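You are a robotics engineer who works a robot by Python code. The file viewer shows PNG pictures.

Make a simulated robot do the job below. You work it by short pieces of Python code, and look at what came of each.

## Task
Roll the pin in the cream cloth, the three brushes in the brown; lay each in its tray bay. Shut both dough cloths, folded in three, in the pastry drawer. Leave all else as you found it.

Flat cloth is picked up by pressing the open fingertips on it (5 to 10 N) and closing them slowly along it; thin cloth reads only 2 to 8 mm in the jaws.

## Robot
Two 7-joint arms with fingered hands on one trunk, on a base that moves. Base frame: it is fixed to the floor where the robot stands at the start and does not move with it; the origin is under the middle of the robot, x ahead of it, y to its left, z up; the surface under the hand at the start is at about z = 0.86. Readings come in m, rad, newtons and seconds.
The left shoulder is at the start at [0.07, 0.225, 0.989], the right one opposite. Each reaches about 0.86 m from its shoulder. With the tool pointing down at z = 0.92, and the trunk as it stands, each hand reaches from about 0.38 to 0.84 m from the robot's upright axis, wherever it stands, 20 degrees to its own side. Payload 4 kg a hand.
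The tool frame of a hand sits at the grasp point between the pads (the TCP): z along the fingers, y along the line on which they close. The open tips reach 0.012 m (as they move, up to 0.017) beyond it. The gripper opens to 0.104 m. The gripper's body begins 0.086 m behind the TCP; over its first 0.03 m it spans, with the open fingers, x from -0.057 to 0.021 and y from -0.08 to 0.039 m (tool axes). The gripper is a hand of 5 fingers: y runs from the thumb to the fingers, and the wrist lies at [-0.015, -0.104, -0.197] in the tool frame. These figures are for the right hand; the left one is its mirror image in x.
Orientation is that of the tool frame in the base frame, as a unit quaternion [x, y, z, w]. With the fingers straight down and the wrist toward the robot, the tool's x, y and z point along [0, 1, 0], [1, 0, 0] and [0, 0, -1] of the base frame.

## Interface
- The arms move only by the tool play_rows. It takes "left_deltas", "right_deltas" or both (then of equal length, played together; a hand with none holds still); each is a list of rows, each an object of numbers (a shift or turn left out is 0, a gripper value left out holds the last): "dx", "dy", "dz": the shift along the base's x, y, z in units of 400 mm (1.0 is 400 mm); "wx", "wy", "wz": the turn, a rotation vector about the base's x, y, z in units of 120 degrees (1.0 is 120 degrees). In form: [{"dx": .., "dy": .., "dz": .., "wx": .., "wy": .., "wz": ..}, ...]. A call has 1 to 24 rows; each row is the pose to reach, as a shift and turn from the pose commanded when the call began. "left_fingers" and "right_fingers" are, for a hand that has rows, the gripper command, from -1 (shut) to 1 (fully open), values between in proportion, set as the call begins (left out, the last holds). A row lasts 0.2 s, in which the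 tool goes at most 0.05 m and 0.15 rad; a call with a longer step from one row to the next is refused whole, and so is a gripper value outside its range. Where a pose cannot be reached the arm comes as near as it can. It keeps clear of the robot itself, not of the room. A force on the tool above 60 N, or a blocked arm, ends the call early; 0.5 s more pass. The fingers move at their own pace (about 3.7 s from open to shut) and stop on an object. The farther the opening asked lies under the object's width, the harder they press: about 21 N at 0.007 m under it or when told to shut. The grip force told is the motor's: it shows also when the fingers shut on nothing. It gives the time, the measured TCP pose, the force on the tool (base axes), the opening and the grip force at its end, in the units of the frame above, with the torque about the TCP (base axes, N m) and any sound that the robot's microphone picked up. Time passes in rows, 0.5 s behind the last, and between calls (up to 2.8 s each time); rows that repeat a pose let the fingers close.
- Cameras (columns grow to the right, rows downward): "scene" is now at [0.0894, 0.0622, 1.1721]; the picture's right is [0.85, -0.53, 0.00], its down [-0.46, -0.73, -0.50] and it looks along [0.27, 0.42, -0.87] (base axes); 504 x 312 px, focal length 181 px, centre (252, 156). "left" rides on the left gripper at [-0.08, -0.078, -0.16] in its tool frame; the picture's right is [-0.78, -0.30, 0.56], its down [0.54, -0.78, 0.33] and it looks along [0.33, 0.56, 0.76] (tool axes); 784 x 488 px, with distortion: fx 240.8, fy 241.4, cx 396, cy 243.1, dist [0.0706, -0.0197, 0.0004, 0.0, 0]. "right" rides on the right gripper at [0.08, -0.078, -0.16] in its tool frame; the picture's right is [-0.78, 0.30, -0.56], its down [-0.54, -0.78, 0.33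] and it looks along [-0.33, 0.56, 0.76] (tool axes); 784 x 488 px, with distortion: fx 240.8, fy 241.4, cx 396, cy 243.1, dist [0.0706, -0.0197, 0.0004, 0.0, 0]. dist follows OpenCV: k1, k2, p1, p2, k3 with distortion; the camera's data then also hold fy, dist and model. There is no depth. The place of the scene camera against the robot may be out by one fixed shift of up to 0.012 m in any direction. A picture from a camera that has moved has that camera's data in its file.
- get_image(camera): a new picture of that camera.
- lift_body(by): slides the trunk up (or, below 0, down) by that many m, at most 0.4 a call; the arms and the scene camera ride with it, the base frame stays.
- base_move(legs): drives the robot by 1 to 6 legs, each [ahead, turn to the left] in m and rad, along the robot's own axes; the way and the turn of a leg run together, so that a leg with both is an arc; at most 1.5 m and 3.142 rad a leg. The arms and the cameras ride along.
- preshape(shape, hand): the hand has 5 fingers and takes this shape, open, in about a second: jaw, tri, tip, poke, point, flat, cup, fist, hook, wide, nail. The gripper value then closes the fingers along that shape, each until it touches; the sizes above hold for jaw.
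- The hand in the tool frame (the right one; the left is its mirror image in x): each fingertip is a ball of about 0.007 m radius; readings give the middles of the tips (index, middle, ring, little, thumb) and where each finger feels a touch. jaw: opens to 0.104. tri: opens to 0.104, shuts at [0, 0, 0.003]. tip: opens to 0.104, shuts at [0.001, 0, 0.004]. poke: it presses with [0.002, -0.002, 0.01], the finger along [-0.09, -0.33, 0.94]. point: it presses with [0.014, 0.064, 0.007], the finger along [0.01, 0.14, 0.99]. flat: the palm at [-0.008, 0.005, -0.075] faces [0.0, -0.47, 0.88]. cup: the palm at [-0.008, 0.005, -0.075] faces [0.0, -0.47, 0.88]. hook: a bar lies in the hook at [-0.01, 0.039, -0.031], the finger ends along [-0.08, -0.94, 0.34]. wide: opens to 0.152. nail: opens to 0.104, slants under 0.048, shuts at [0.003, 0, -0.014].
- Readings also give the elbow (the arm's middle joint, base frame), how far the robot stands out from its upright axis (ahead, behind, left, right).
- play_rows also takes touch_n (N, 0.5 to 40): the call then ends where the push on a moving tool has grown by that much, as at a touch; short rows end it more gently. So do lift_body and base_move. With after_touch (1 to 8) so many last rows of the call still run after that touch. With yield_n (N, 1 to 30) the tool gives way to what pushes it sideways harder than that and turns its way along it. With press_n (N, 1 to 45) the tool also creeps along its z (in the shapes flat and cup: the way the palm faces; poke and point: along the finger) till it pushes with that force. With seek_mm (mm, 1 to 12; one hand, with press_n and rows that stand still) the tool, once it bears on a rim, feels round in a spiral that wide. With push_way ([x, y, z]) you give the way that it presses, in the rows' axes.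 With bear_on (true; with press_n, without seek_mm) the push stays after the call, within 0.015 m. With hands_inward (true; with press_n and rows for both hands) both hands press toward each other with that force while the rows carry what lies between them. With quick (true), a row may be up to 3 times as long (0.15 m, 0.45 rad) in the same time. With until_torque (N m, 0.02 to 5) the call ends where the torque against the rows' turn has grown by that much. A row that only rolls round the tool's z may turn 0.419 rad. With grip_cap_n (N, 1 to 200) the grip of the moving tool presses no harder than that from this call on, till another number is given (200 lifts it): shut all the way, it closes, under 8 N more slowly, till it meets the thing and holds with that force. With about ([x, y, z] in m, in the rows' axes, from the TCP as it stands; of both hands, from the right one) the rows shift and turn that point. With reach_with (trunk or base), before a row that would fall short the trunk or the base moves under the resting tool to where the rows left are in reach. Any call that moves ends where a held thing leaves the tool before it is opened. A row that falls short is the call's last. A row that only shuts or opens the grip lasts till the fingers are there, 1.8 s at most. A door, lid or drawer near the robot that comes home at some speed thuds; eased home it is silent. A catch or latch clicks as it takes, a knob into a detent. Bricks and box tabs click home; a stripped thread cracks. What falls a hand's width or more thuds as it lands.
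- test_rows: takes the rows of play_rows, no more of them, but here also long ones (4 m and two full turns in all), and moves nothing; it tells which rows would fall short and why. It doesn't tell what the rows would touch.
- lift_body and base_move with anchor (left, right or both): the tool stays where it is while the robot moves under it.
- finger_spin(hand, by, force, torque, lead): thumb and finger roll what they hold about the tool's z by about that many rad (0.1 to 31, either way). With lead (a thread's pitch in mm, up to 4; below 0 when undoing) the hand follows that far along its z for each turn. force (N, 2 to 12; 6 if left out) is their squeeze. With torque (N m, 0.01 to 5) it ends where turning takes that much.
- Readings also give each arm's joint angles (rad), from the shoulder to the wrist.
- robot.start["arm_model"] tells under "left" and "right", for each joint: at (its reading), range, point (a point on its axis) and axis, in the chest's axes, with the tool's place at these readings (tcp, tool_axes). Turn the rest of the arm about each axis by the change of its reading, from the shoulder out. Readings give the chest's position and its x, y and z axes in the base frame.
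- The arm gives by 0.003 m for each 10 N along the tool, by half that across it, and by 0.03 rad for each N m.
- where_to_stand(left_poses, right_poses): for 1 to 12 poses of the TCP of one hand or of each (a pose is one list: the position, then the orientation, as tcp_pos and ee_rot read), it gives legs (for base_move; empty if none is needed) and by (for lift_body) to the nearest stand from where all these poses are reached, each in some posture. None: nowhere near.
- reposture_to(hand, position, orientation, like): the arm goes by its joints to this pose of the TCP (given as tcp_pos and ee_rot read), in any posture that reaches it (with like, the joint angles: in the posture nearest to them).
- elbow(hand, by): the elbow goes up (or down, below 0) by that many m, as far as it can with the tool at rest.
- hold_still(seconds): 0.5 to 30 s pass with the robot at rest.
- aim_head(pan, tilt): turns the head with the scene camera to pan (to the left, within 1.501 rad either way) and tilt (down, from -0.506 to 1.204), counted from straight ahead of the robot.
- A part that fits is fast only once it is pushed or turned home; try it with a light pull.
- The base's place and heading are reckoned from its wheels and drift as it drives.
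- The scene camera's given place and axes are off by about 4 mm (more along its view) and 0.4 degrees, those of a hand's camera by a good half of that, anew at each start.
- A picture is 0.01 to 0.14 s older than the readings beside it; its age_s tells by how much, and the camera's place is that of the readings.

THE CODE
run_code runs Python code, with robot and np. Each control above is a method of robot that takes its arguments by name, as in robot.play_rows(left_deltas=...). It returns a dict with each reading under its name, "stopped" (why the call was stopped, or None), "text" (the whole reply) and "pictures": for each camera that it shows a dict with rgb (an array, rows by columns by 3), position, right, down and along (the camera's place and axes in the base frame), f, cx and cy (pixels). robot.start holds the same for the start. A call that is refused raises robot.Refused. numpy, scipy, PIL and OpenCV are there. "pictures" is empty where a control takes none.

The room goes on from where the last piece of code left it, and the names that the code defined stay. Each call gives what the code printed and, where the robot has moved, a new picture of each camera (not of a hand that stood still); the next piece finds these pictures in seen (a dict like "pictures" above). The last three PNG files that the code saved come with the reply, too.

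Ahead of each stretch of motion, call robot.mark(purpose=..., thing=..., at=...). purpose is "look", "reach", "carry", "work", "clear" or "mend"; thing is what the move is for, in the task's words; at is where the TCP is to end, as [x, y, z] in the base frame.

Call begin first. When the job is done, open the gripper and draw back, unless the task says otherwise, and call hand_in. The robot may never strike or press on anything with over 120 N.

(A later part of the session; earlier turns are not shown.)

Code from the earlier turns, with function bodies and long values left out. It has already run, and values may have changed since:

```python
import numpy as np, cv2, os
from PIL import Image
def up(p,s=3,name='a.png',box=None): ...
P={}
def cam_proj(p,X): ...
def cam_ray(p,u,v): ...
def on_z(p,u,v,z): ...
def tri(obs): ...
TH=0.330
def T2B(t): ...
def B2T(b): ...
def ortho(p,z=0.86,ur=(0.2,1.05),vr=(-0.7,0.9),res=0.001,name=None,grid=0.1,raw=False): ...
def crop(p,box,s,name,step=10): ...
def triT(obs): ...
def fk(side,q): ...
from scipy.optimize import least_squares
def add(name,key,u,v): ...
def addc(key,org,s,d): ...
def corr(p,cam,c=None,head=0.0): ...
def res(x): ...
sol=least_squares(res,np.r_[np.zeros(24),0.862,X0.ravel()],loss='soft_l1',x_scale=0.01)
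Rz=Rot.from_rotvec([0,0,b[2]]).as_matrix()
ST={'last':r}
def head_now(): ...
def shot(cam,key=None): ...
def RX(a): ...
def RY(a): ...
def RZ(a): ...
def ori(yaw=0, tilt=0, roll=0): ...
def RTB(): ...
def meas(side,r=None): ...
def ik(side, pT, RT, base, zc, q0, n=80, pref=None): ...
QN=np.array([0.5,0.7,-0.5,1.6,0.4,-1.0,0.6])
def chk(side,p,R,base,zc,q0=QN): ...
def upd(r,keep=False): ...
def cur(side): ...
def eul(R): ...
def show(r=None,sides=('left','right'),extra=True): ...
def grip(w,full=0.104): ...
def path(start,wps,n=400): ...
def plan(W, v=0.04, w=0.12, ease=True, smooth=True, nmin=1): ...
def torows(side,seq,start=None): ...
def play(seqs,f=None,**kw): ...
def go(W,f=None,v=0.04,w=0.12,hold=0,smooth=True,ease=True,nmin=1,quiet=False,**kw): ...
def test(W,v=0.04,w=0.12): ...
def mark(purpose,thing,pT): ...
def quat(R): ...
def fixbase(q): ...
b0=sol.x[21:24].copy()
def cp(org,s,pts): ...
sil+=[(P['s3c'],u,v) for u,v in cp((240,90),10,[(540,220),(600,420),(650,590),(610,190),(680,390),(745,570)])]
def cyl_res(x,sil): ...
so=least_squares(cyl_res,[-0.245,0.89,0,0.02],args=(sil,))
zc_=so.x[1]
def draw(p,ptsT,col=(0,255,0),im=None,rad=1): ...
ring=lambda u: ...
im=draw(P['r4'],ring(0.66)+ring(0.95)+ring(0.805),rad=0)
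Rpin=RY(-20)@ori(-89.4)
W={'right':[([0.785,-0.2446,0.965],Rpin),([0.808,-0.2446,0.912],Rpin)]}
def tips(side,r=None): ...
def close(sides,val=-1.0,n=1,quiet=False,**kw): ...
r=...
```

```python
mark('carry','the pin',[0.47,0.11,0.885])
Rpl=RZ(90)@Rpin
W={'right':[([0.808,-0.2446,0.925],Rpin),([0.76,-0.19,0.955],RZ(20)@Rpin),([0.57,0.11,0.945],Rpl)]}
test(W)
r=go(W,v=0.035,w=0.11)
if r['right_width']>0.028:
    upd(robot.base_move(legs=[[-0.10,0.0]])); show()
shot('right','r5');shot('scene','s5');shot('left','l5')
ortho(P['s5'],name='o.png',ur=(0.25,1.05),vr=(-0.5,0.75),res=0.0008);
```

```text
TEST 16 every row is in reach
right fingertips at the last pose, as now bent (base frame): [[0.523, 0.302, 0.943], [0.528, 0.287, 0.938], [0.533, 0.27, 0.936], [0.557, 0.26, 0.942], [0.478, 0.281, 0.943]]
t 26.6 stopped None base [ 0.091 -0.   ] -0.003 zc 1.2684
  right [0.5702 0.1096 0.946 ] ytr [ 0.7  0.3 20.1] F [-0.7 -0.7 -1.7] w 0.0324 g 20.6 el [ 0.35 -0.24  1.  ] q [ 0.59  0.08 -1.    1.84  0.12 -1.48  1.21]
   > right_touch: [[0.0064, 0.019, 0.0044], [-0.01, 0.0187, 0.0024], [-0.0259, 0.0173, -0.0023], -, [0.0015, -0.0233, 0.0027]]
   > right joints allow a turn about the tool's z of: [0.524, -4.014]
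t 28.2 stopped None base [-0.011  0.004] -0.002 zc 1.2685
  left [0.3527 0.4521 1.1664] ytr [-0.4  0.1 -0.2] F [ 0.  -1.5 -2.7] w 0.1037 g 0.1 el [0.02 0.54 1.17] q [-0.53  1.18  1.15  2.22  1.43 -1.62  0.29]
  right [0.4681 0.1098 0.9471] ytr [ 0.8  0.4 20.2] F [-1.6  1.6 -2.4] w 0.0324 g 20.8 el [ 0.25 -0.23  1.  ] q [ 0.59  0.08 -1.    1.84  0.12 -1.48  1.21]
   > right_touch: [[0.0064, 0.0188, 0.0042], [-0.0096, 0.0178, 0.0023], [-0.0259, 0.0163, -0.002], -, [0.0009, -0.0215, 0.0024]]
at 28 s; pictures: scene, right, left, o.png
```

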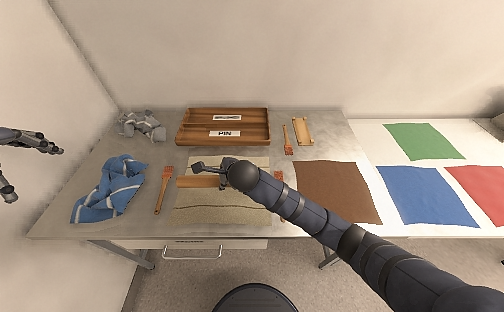

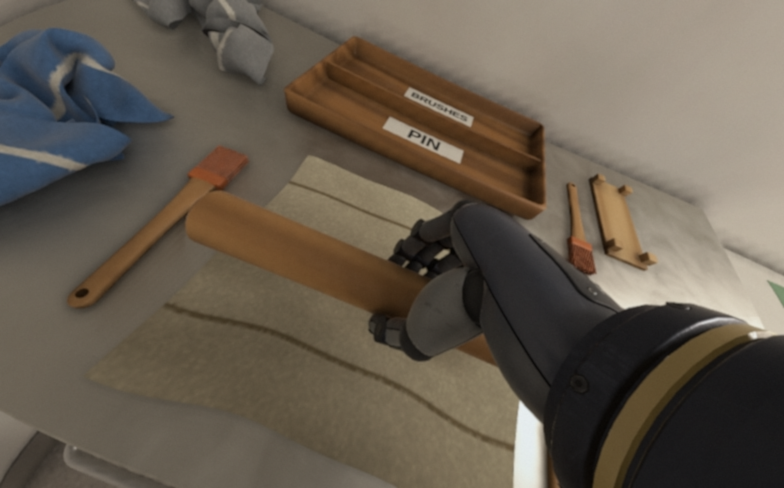

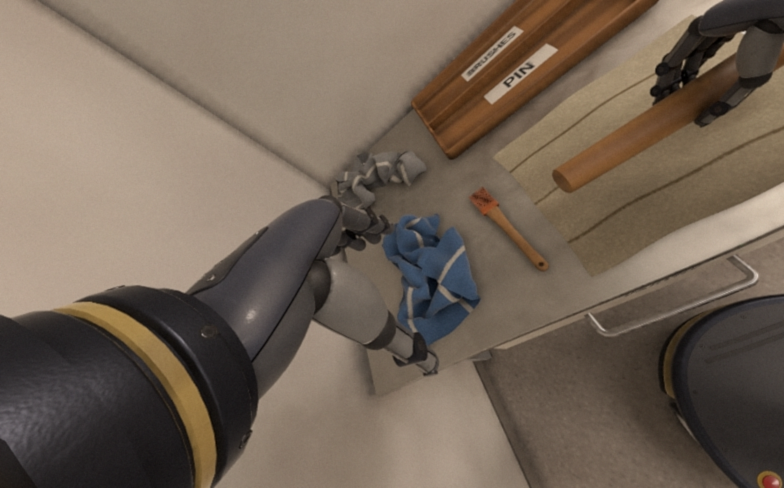

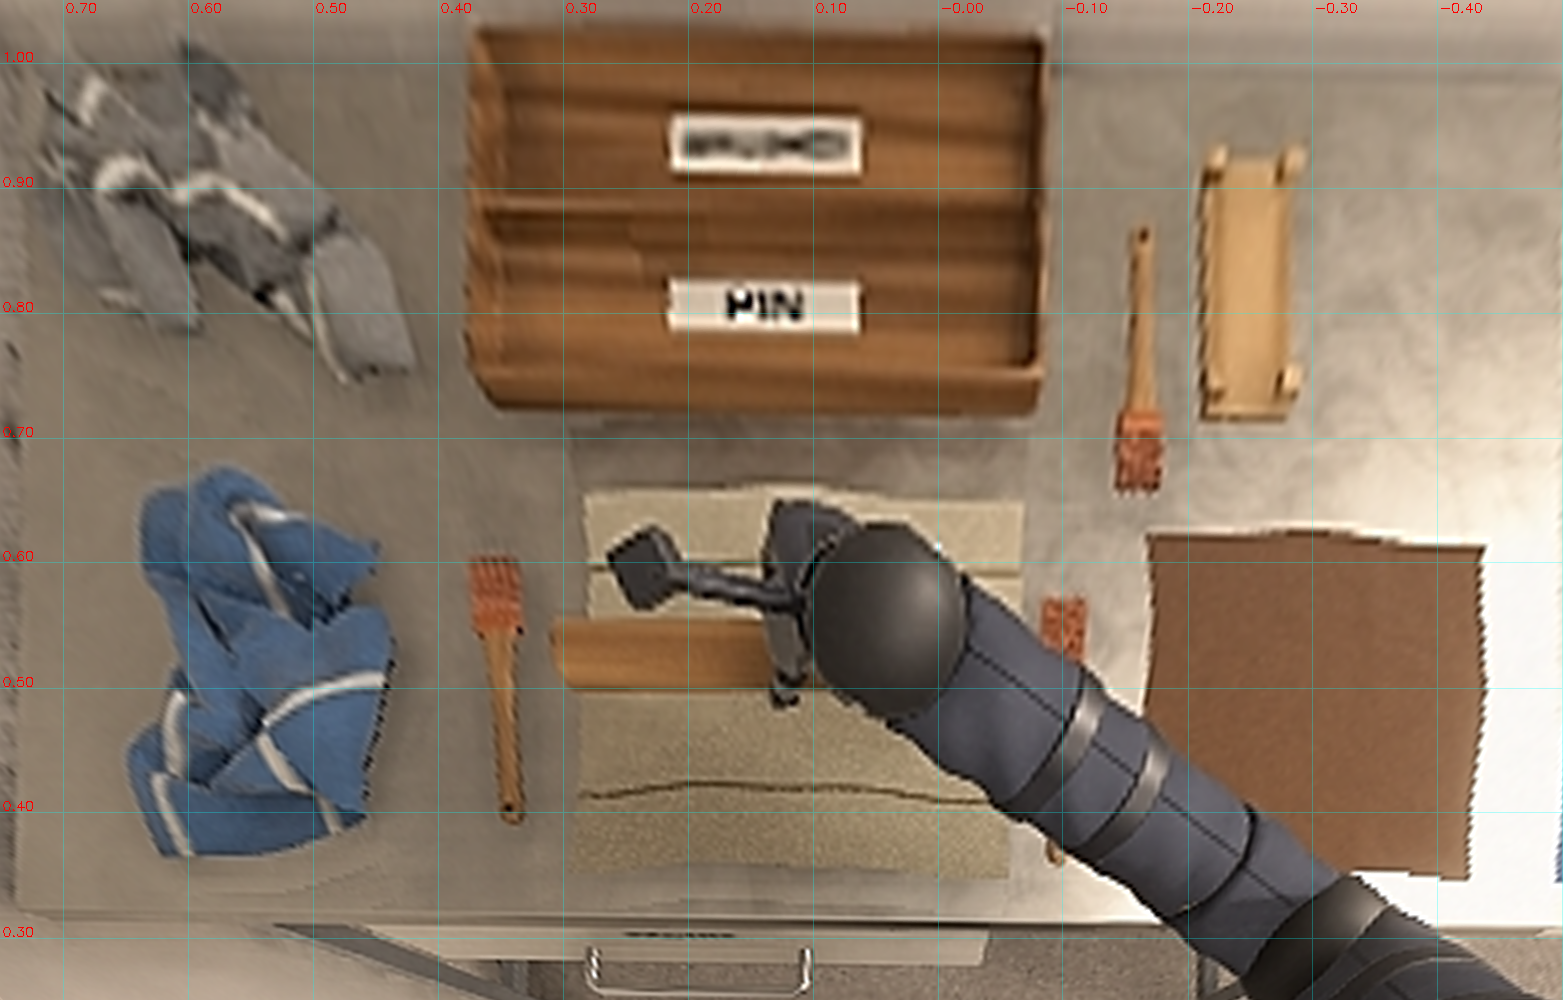

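```python
Rpl=RZ(-1.3)@ori(0,0,20)
mark('carry','the pin',[0.472,0.118,0.880])
r=go({'right':[([0.472,0.118,0.892],Rpl)]},v=0.025)
r=go({'right':[([0.472,0.118,0.8795],Rpl)]},v=0.004,ease=False,touch_n=6)
print(tips('right'))
```

```text
t 29.3 stopped None base [-0.011  0.004] -0.002 zc 1.2685
  right [0.4736 0.1181 0.8906] ytr [-1.  -0.2 20.1] F [ 0.8 -0.6 -1.5] w 0.032 g 20.8 el [ 0.23 -0.23  0.99] q [ 0.52  0.06 -1.04  1.71  0.04 -1.35  1.25]
   > right_touch: [[0.0052, 0.0187, 0.0043], [-0.0113, 0.0181, 0.0015], [-0.0273, 0.0167, -0.0024], -, [0.0001, -0.0226, 0.002]]
   > right joints allow a turn about the tool's z of: [0.524, -1.222]
t 30.4 stopped None base [-0.011  0.004] -0.002 zc 1.2685
  right [0.4735 0.1181 0.8802] ytr [-1.1 -0.  20.2] F [-1.   0.5  0.5] w 0.0324 g 21.3 el [ 0.23 -0.23  0.98] q [ 0.51  0.06 -1.04  1.69  0.03 -1.31  1.25]
   > right_touch: [[0.0063, 0.0195, 0.0043], [-0.0109, 0.0173, 0.0018], [-0.0269, 0.0162, -0.0028], -, [-0.0001, -0.0227, 0.002]]
   > right joints allow a turn about the tool's z of: [0.524, -1.222]
[[0.4962 0.1245 0.8788]
 [0.4955 0.1072 0.8724]
 [0.4939 0.0919 0.8706]
 [0.5129 0.0719 0.8763]
 [0.4465 0.1201 0.8771]]
at 30 s; pictures: scene, right
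```

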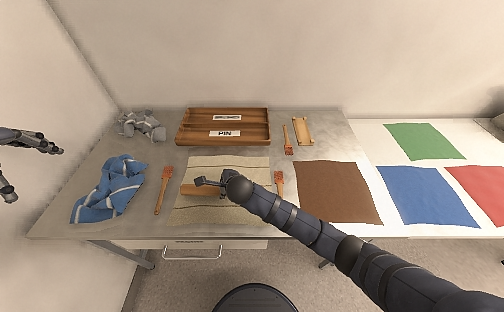

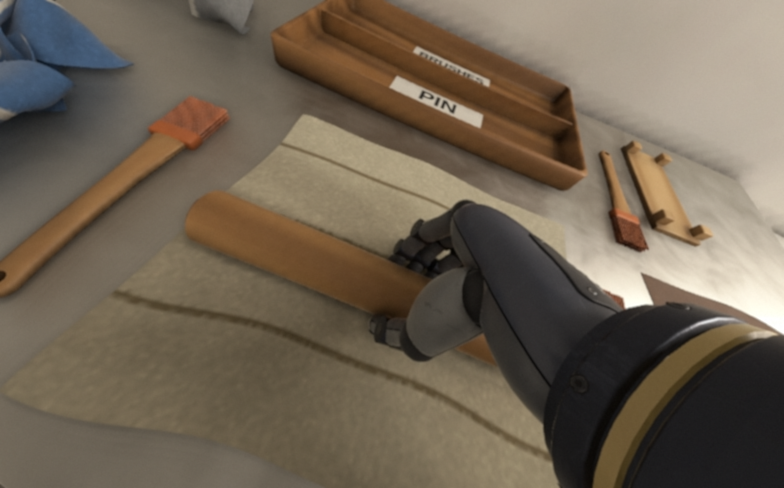

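```python
mark('clear','the pin',[0.46,0.10,0.93])
r=go({'right':[([0.472,0.118,0.8785],Rpl)]},quiet=True)
r=close(('right',),grip(0.058))
mark('reach','the near edge of the cream cloth',[0.385,0.0,0.90])
r=go({'right':[([0.472,0.118,0.925],Rpl)]},v=0.03,quiet=True,ease=False)
Rz0=ori(0,0,0)
W={'right':[([0.43,0.05,0.93],ori(0,0,10)),([0.388,0.0,0.90],Rz0)],'left':[([0.375,0.32,1.0],Rz0),([0.388,0.24,0.90],Rz0)]}
test(W)
r=go(W,f={'left':grip(0.036),'right':grip(0.036)},v=0.035)
print(tips('left'));print(tips('right'))
shot('right','r6');shot('scene','s6');shot('left','l6')
def multi(keys,name='o.png',**kw):
    ims=[ortho(P[k],**kw) for k in keys]
    Image.fromarray(np.vstack(ims) if ims[0].shape[1]>ims[0].shape[0] else np.hstack(ims)).save(name)
multi(['l6','r6','s6'],ur=(0.3,0.56),vr=(-0.15,0.4),res=0.0005,grid=0.05,z=0.861)
```

```text
t 33.0 stopped None base [-0.011  0.004] -0.002 zc 1.2685
  right [0.473  0.1176 0.8778] ytr [-0.9  0.1 20.1] F [-0.5  1.   2.4] w 0.0585 g 0.0 el [ 0.23 -0.23  0.98] q [ 0.51  0.07 -1.04  1.69  0.02 -1.31  1.25]
   > left_mean force: [-0.49, 0.38, -3.1]
   > right_mean force: [-1.37, 0.14, 2.25]
   > right_touch: [-, -, [-0.0311, 0.0373, 0.008], -, -]
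   > right joints allow a turn about the tool's z of: [0.524, -1.222]
TEST 10 every row is in reach
left fingertips at the last pose, as now bent (base frame): [[0.346, 0.366, 0.897], [0.342, 0.382, 0.896], [0.337, 0.398, 0.9], [0.329, 0.412, 0.919], [0.234, 0.333, 0.898]]
right fingertips at the last pose, as now bent (base frame): [[0.4, 0.143, 0.894], [0.406, 0.126, 0.894], [0.412, 0.113, 0.898], [0.418, 0.098, 0.91], [0.333, 0.114, 0.896]]
t 37.3 stopped None base [-0.011  0.004] -0.002 zc 1.2677
  right [ 0.3897 -0.0006  0.8983] ytr [-0.1 -0.  -0.2] F [-0.4 -0.7 -0.5] w 0.0359 g 0.1 el [ 0.22 -0.3   0.99] q [ 0.5   0.28 -1.17  2.1  -0.03 -1.79  1.18]
  left [0.3882 0.2388 0.9002] ytr [0.3 0.1 0.1] F [ 1.3 -0.5  0.2] w 0.0359 g 0.1 el [0.31 0.43 1.35] q [-1.16  2.47  0.25  2.36  0.12 -0.99  2.37]
   > left joints allow a turn about the tool's z of: [2.094, 0.0]
   > right joints allow a turn about the tool's z of: [0.349, -4.538]
[[0.4138 0.2329 0.896 ]
 [0.414  0.2495 0.8962]
 [0.4131 0.2656 0.9   ]
 [0.4152 0.2804 0.9115]
 [0.3617 0.2388 0.8964]]
[[ 0.4152  0.0049  0.8945]
 [ 0.4151 -0.0121  0.8935]
 [ 0.4158 -0.0282  0.898 ]
 [ 0.4166 -0.0437  0.9099]
 [ 0.3641 -0.0007  0.8953]]
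at 37 s; pictures: scene, right, left, o.png
```

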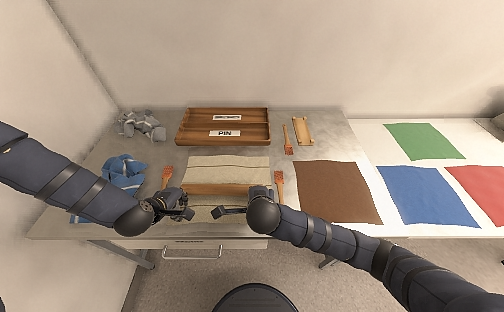

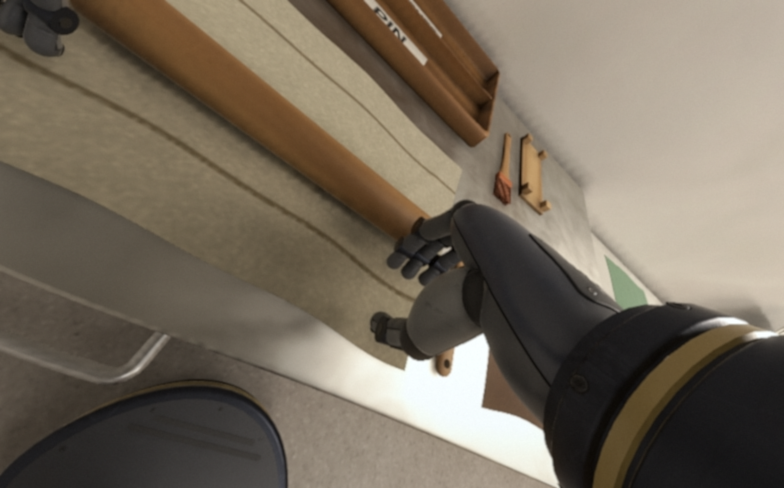

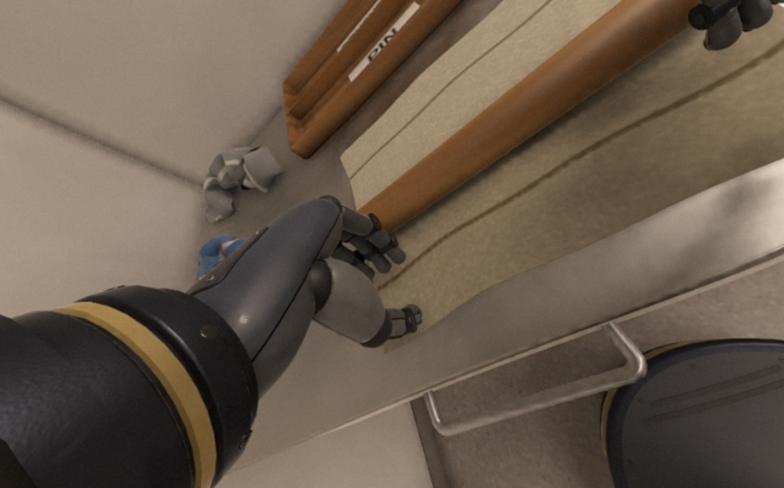

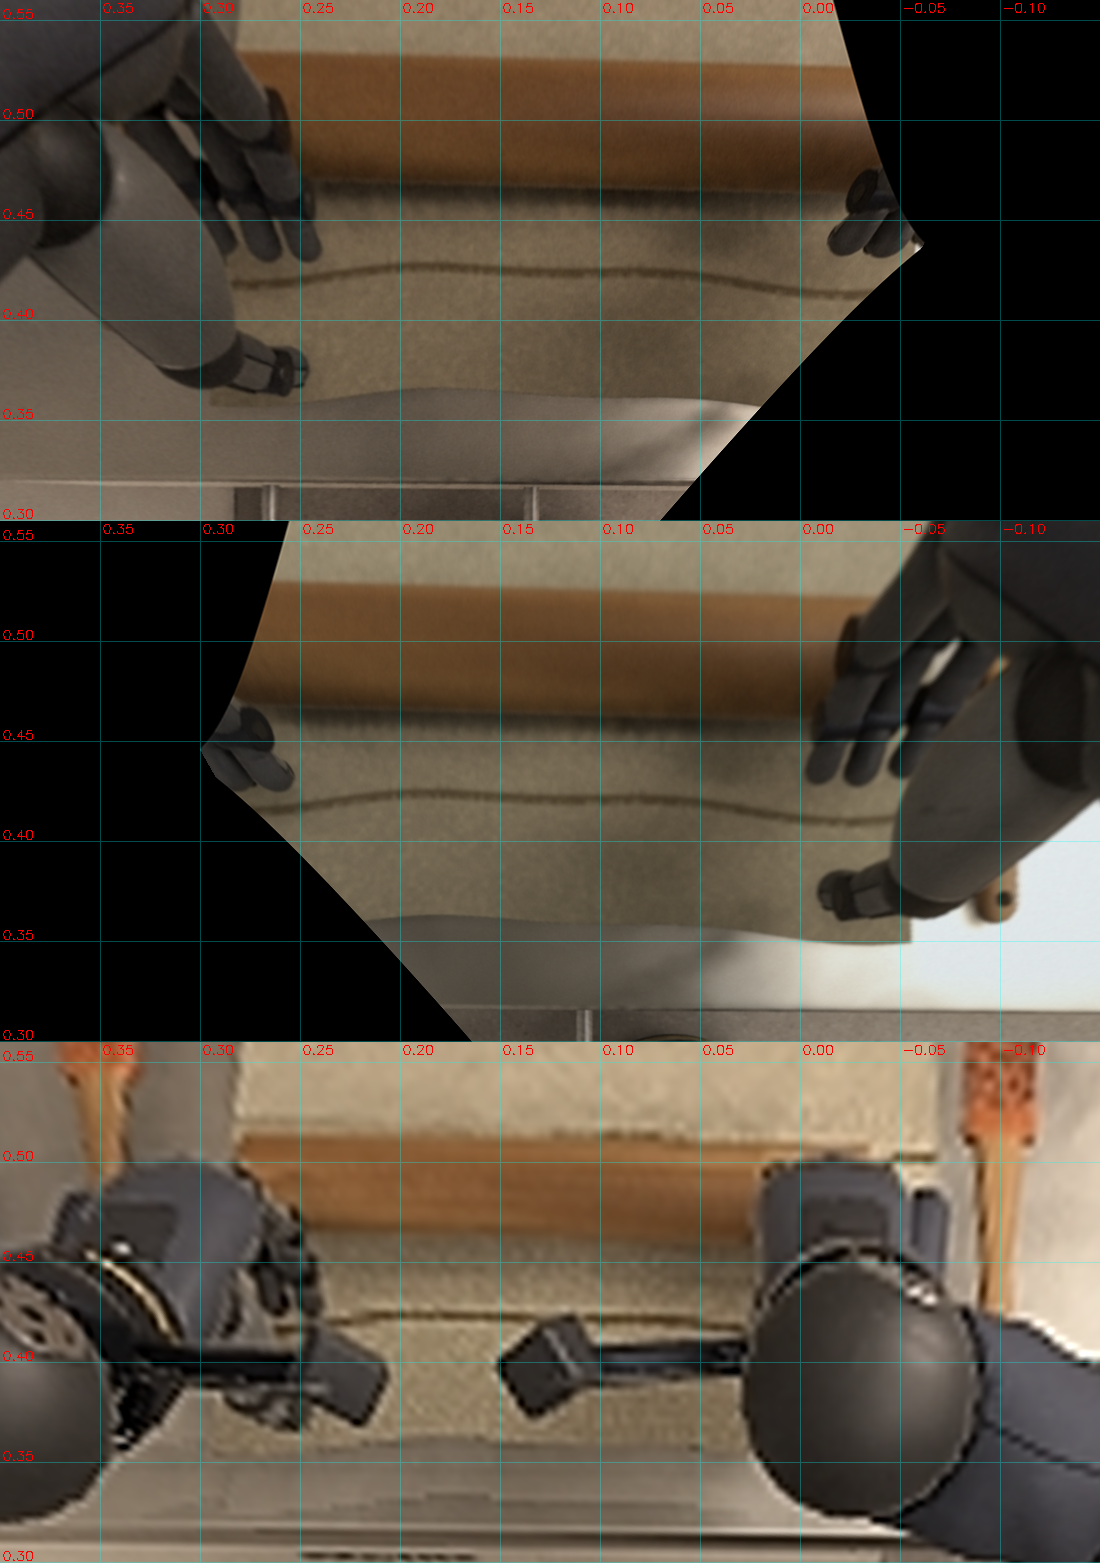

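```python
def basepose(r=None):
    r=r or ST['last']; b=B2T([*r['robot x, y, heading'][:2],0]); return (b[0],b[1],r['robot x, y, heading'][2]-TH)
def repost(side,p,R,q0=QN):
    q,ep,er,el=ik(side,p,R,basepose(),ST['last']['chest position'][2],q0); print('like',q.round(2),round(ep,3),el.round(2))
    upd(robot.reposture_to(hand=side,position=[float(a) for a in T2B(p)],orientation=quat(R),like=[float(a) for a in q])); show(sides=(side,))
mark('mend','the left arm wound up at its shoulder limit',[0.39,0.26,0.975])
r=go({'left':[([0.388,0.25,0.975],Rz0)]},quiet=True)
try: repost('left',[0.39,0.255,0.975],Rz0)
except robot.Refused as e: print('refused',e)
```

```text
like [ 0.34  1.2  -0.66  2.47  0.56 -1.36  1.09] 0.0 [0.12 0.53 1.15]
t 41.9 stopped None base [-0.011  0.004] -0.002 zc 1.2688
  left [0.3894 0.2548 0.975 ] ytr [-0.1 -0.1  0.1] F [ 0.8 -0.6 -0.7] w 0.0359 g 0.1 el [0.12 0.53 1.15] q [ 0.3   1.21 -0.62  2.48  0.56 -1.35  1.09]
at 42 s; pictures: scene, left
```

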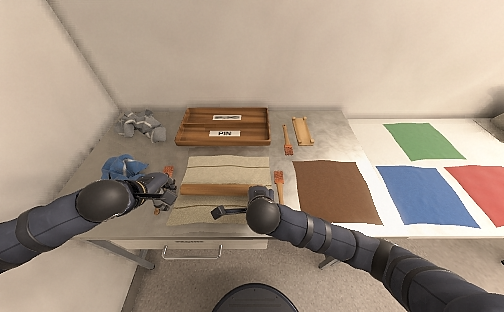

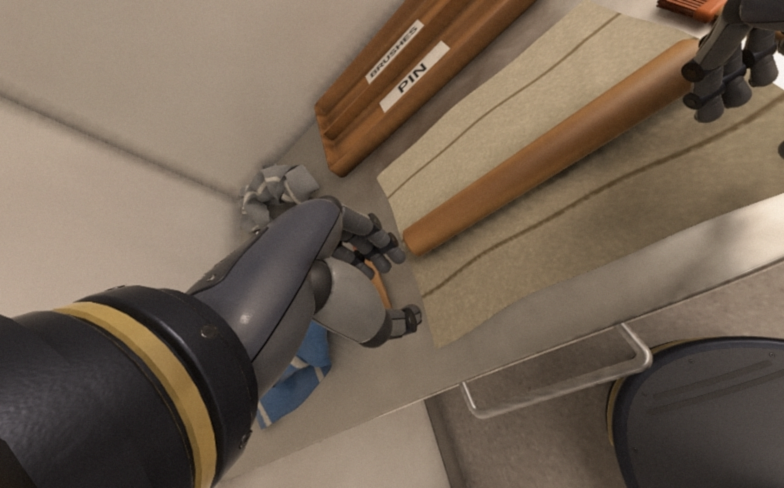

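```python
mark('reach','the near edge of the cream cloth',[0.387,0.0,0.873])
W={'left':[([0.395,0.24,0.877],Rz0)],'right':[([0.387,0.0,0.877],Rz0)]}
r=go(W,v=0.025)
def still(sides,n,f=None,quiet=False,**kw):
    r=play({s:[cur(s)]*n for s in sides},f,**kw)
    if not quiet: show(r,sides)
    return r
B=('left','right')
r=still(B,6,press_n=7)
print(tips('left'));print(tips('right'))
```

```text
t 44.0 stopped None base [-0.011  0.004] -0.002 zc 1.2688
  left [0.3952 0.24   0.8771] ytr [-0.1 -0.1  0.1] F [1.2 1.4 0. ] w 0.0359 g 0.1 el [0.11 0.5  1.1 ] q [ 0.16  1.05 -0.75  2.29  0.26 -1.21  1.09]
  right [0.3863 0.001  0.8778] ytr [-0.1 -0.   0. ] F [-0.4  0.1  1.6] w 0.0359 g 0.1 el [ 0.21 -0.3   0.98] q [ 0.46  0.29 -1.2   2.07 -0.06 -1.73  1.2 ]
   > left joints allow a turn about the tool's z of: [4.189, -1.396]
   > right joints allow a turn about the tool's z of: [0.698, -4.538]
t 45.7 stopped None base [-0.011  0.004] -0.002 zc 1.2689
  left [0.396  0.2404 0.8717] ytr [-0.1  0.1  0.1] F [ 3.5 -0.   6.9] w 0.0371 g 0.0 el [0.11 0.5  1.1 ] q [ 0.16  1.04 -0.76  2.27  0.25 -1.19  1.09]
  right [0.386  0.0005 0.872 ] ytr [-0.1  0.2 -0. ] F [ 0.4 -0.   5.6] w 0.0367 g 0.0 el [ 0.21 -0.3   0.98] q [ 0.46  0.29 -1.2   2.05 -0.07 -1.71  1.2 ]
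   > left_mean force: [2.95, 1.54, 4.95]
   > left_touch: [-, -, -, -, [-0.0039, -0.029, 0.0114]]
   > right_mean force: [0.15, 0.21, 2.96]
   > left joints allow a turn about the tool's z of: [4.189, -1.571]
   > right joints allow a turn about the tool's z of: [0.698, -4.538]
[[0.4214 0.2343 0.8675]
 [0.4218 0.2509 0.8677]
 [0.421  0.267  0.8715]
 [0.4232 0.2818 0.883 ]
 [0.3695 0.2406 0.8679]]
[[ 0.4115  0.0061  0.8683]
 [ 0.4114 -0.0109  0.8673]
 [ 0.4121 -0.027   0.8717]
 [ 0.4128 -0.0426  0.8836]
 [ 0.3604  0.0005  0.8689]]
at 46 s; pictures: scene, right, left
```

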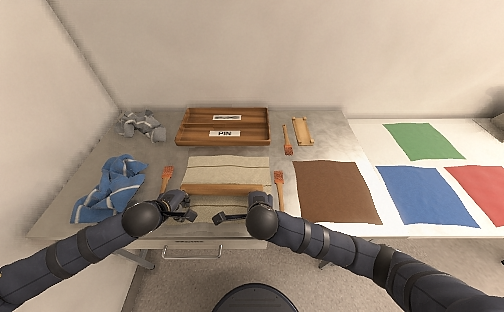

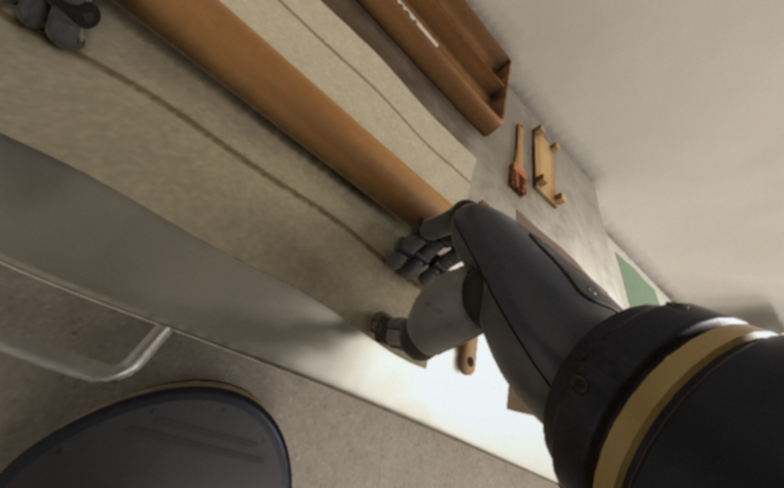

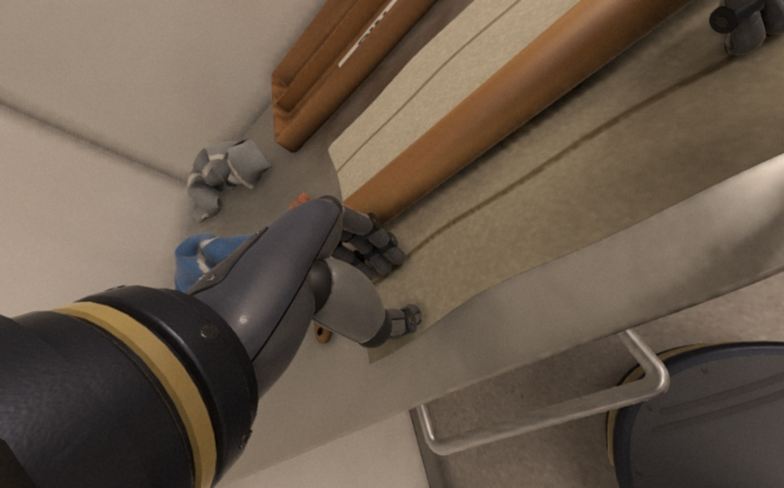

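```python
mark('work','pinch the near edge of the cream cloth',[0.401,0.0,0.872])
seqs={}
for s in B:
    p,R=cur(s); seqs[s]=[(p+[0.015*min(1,(i+1)/6),0,0],R) for i in range(10)]
r=play(seqs,{'left':-1,'right':-1},press_n=7); show()
shot('right','r7');shot('left','l7')
def pair(kl,kr,name='c.png',boxl=(250,120,650,440),boxr=(134,120,534,440),s=2):
    Image.fromarray(np.hstack([crop(P[kl],boxl,s,None,50),crop(P[kr],boxr,s,None,50)])).save(name)
pair('l7','r7')
```

```text
t 48.2 stopped None base [-0.011  0.004] -0.002 zc 1.2688
  left [0.4112 0.2397 0.8725] ytr [-0.1  0.2 -0. ] F [ 0.4 -0.9  7. ] w 0.0 g 21.5 el [0.11 0.5  1.09] q [ 0.2   1.01 -0.76  2.23  0.28 -1.19  1.06]
  right [0.401  0.0003 0.8719] ytr [-0.1 -0.   0. ] F [-1.2  0.2  3.5] w 0.0 g 20.3 el [ 0.21 -0.3   0.99] q [ 0.48  0.29 -1.18  2.02 -0.05 -1.69  1.18]
   > left_mean force: [1.17, -1.29, 6.65]
   > left_touch: [-, [0.0091, 0.0, 0.0128], -, -, -]
   > right_mean force: [-1.2, -0.37, 5.93]
   > left joints allow a turn about the tool's z of: [4.189, -1.047]
   > right joints allow a turn about the tool's z of: [0.698, -4.538]
at 48 s; pictures: scene, right, left, c.png
```

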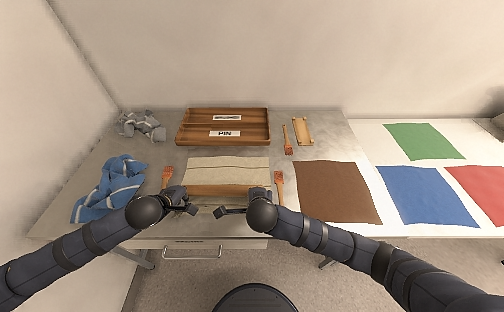

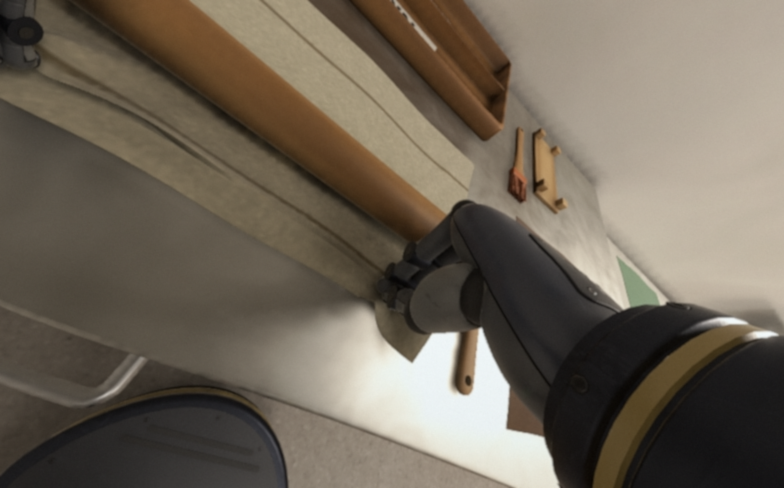

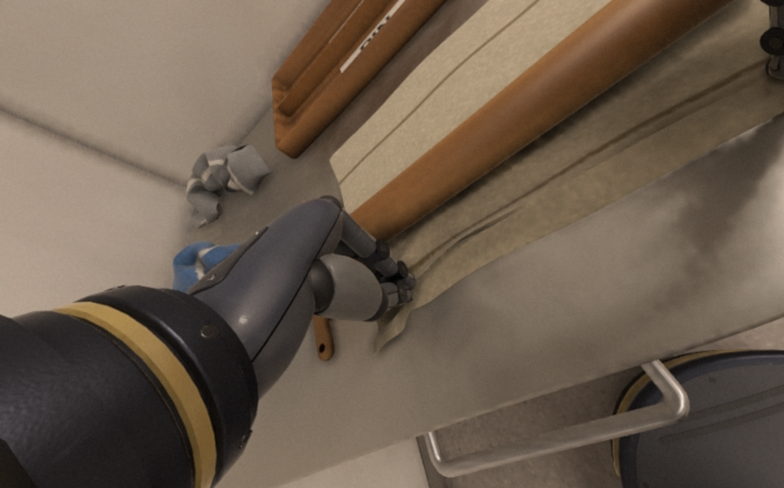

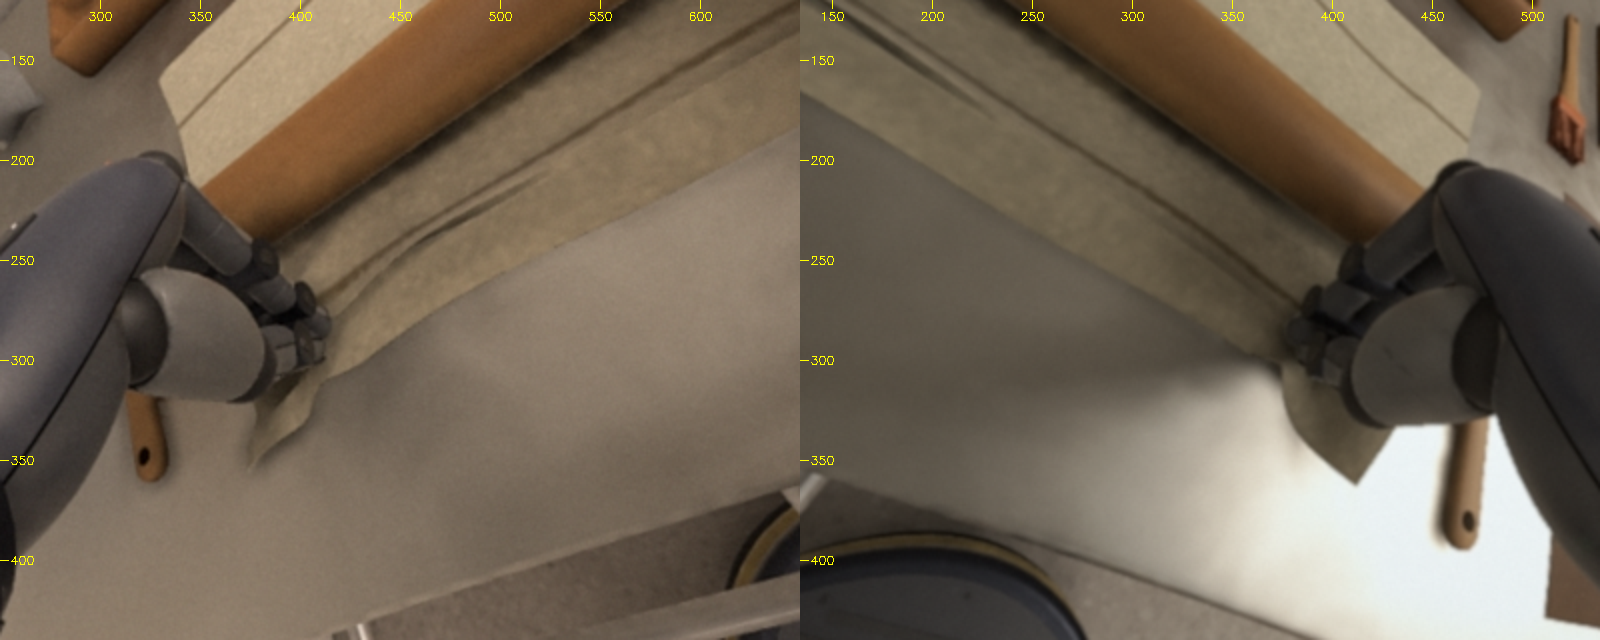

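```python
mark('work','lift the edge of the cream cloth over the pin',[0.445,0.0,0.919])
W={'left':[([0.42,0.24,0.895],Rz0),([0.45,0.24,0.920],Rz0)],'right':[([0.411,0.0,0.895],Rz0),([0.443,0.0,0.920],Rz0)]}
r=go(W,v=0.012)
shot('right','r7');shot('left','l7');shot('scene','s7')
pair('l7','r7')
crop(P['s7'],(150,130,310,250),8,'c2.png');
```

```text
t 50.8 stopped None base [-0.011  0.004] -0.002 zc 1.2688
  left [0.4492 0.2408 0.9157] ytr [-0.1 -0.1  0.1] F [ 0.3 -0.  -1.1] w 0.0 g 20.9 el [0.14 0.49 1.09] q [ 0.35  0.98 -0.71  2.21  0.44 -1.29  0.96]
  right [0.4432 0.0006 0.9185] ytr [-0.1 -0.   0. ] F [-0.5  0.2  1. ] w 0.0 g 2.7 el [ 0.24 -0.29  1.  ] q [ 0.58  0.24 -1.07  1.99  0.06 -1.75  1.09]
   > left joints allow a turn about the tool's z of: [4.014, -0.873]
   > right joints allow a turn about the tool's z of: [0.524, -4.363]
at 51 s; pictures: scene, right, left, c.png, c2.png
```

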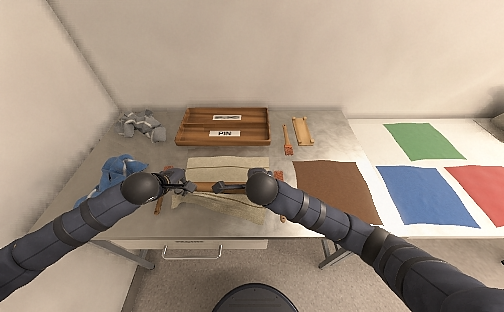

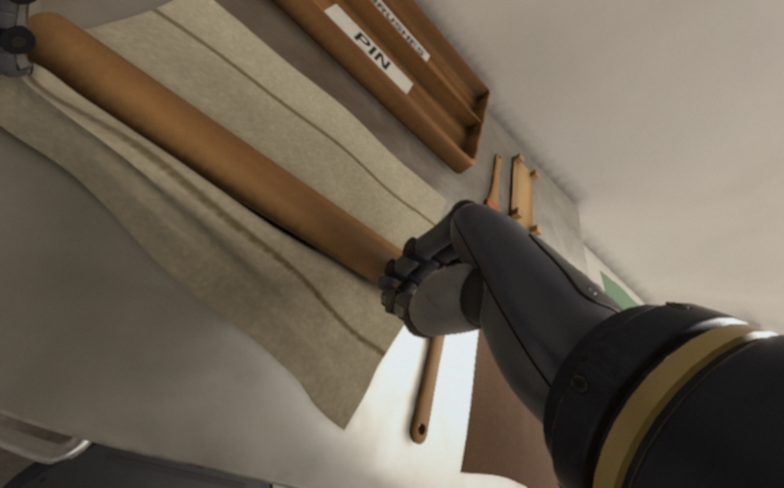

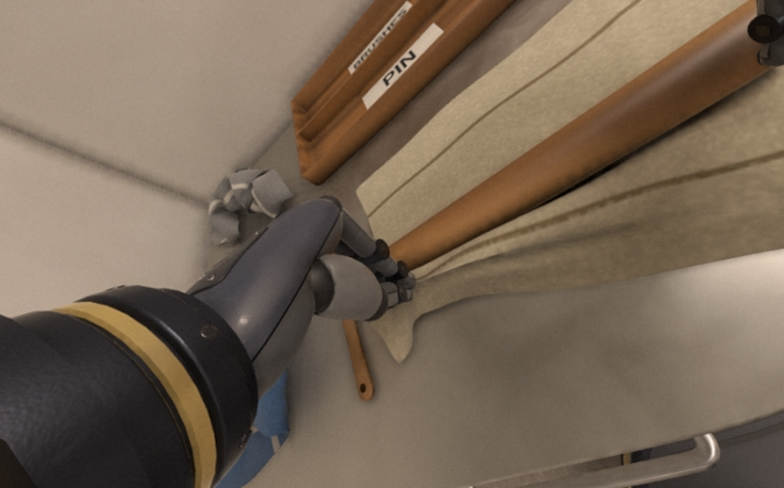

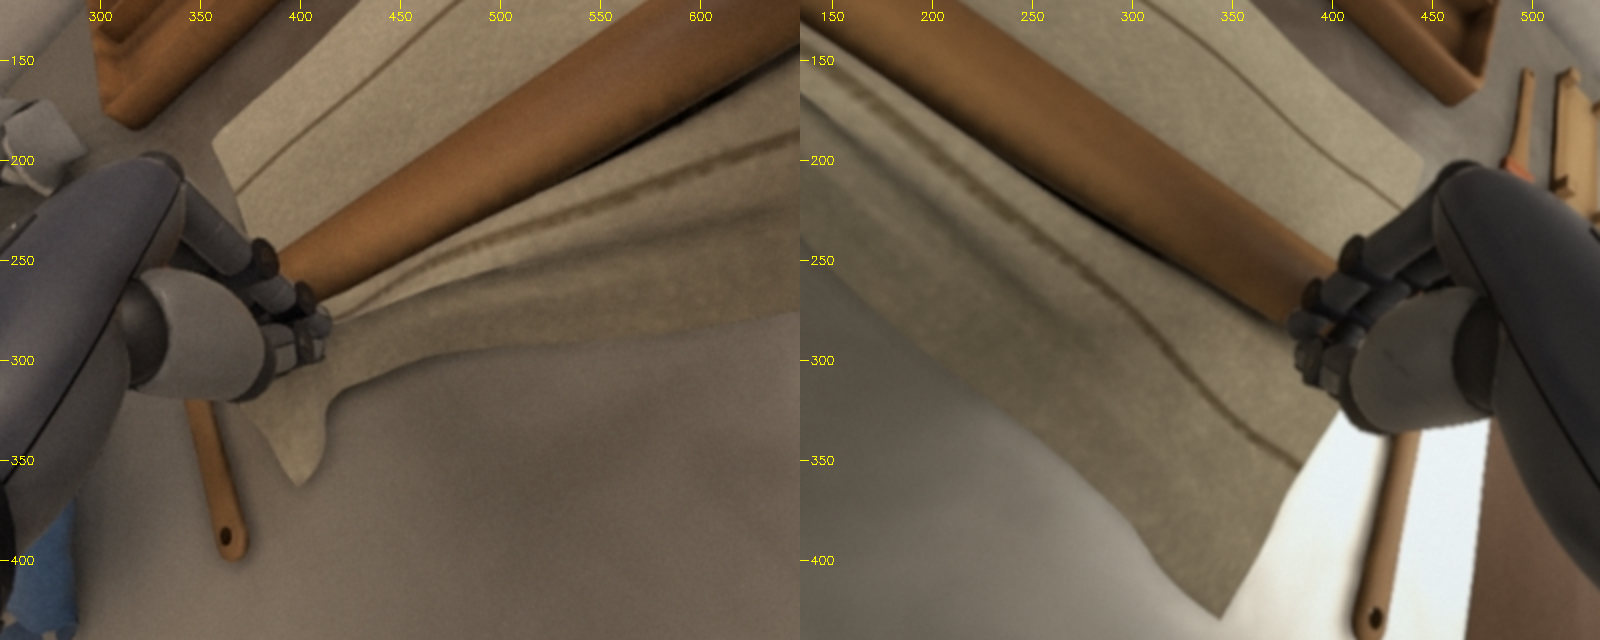

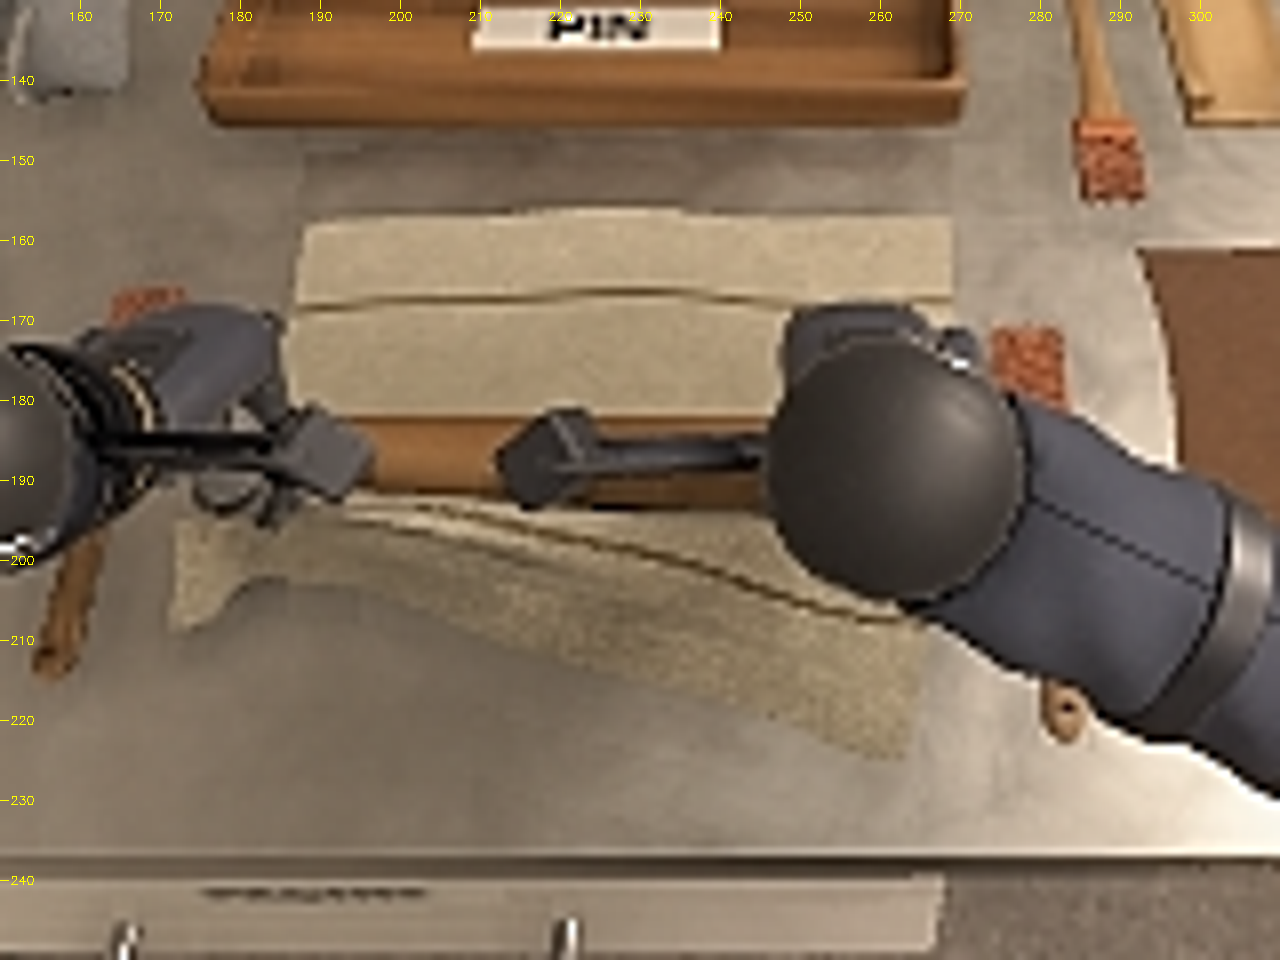

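```python
multi(['l7','r7','s7'],ur=(0.3,0.56),vr=(-0.15,0.4),res=0.0005,grid=0.05,z=0.861)
print(r['right_fingertips'],r['left_fingertips'])
```

```text
[[0.0071, 0.0042, 0.0043], [-0.011, 0.0024, 0.0038], [-0.0276, 0.0025, 0.0003], [-0.0423, 0.0057, -0.0115], [-0.0009, -0.0047, 0.0017]] [[-0.0065, -0.002, 0.0021], [0.0115, 0.0023, 0.0045], [0.0274, -0.001, 0.0008], [0.0436, 0.0017, -0.0121], [0.0012, -0.0066, 0.004]]
at 51 s; pictures: o.png
```

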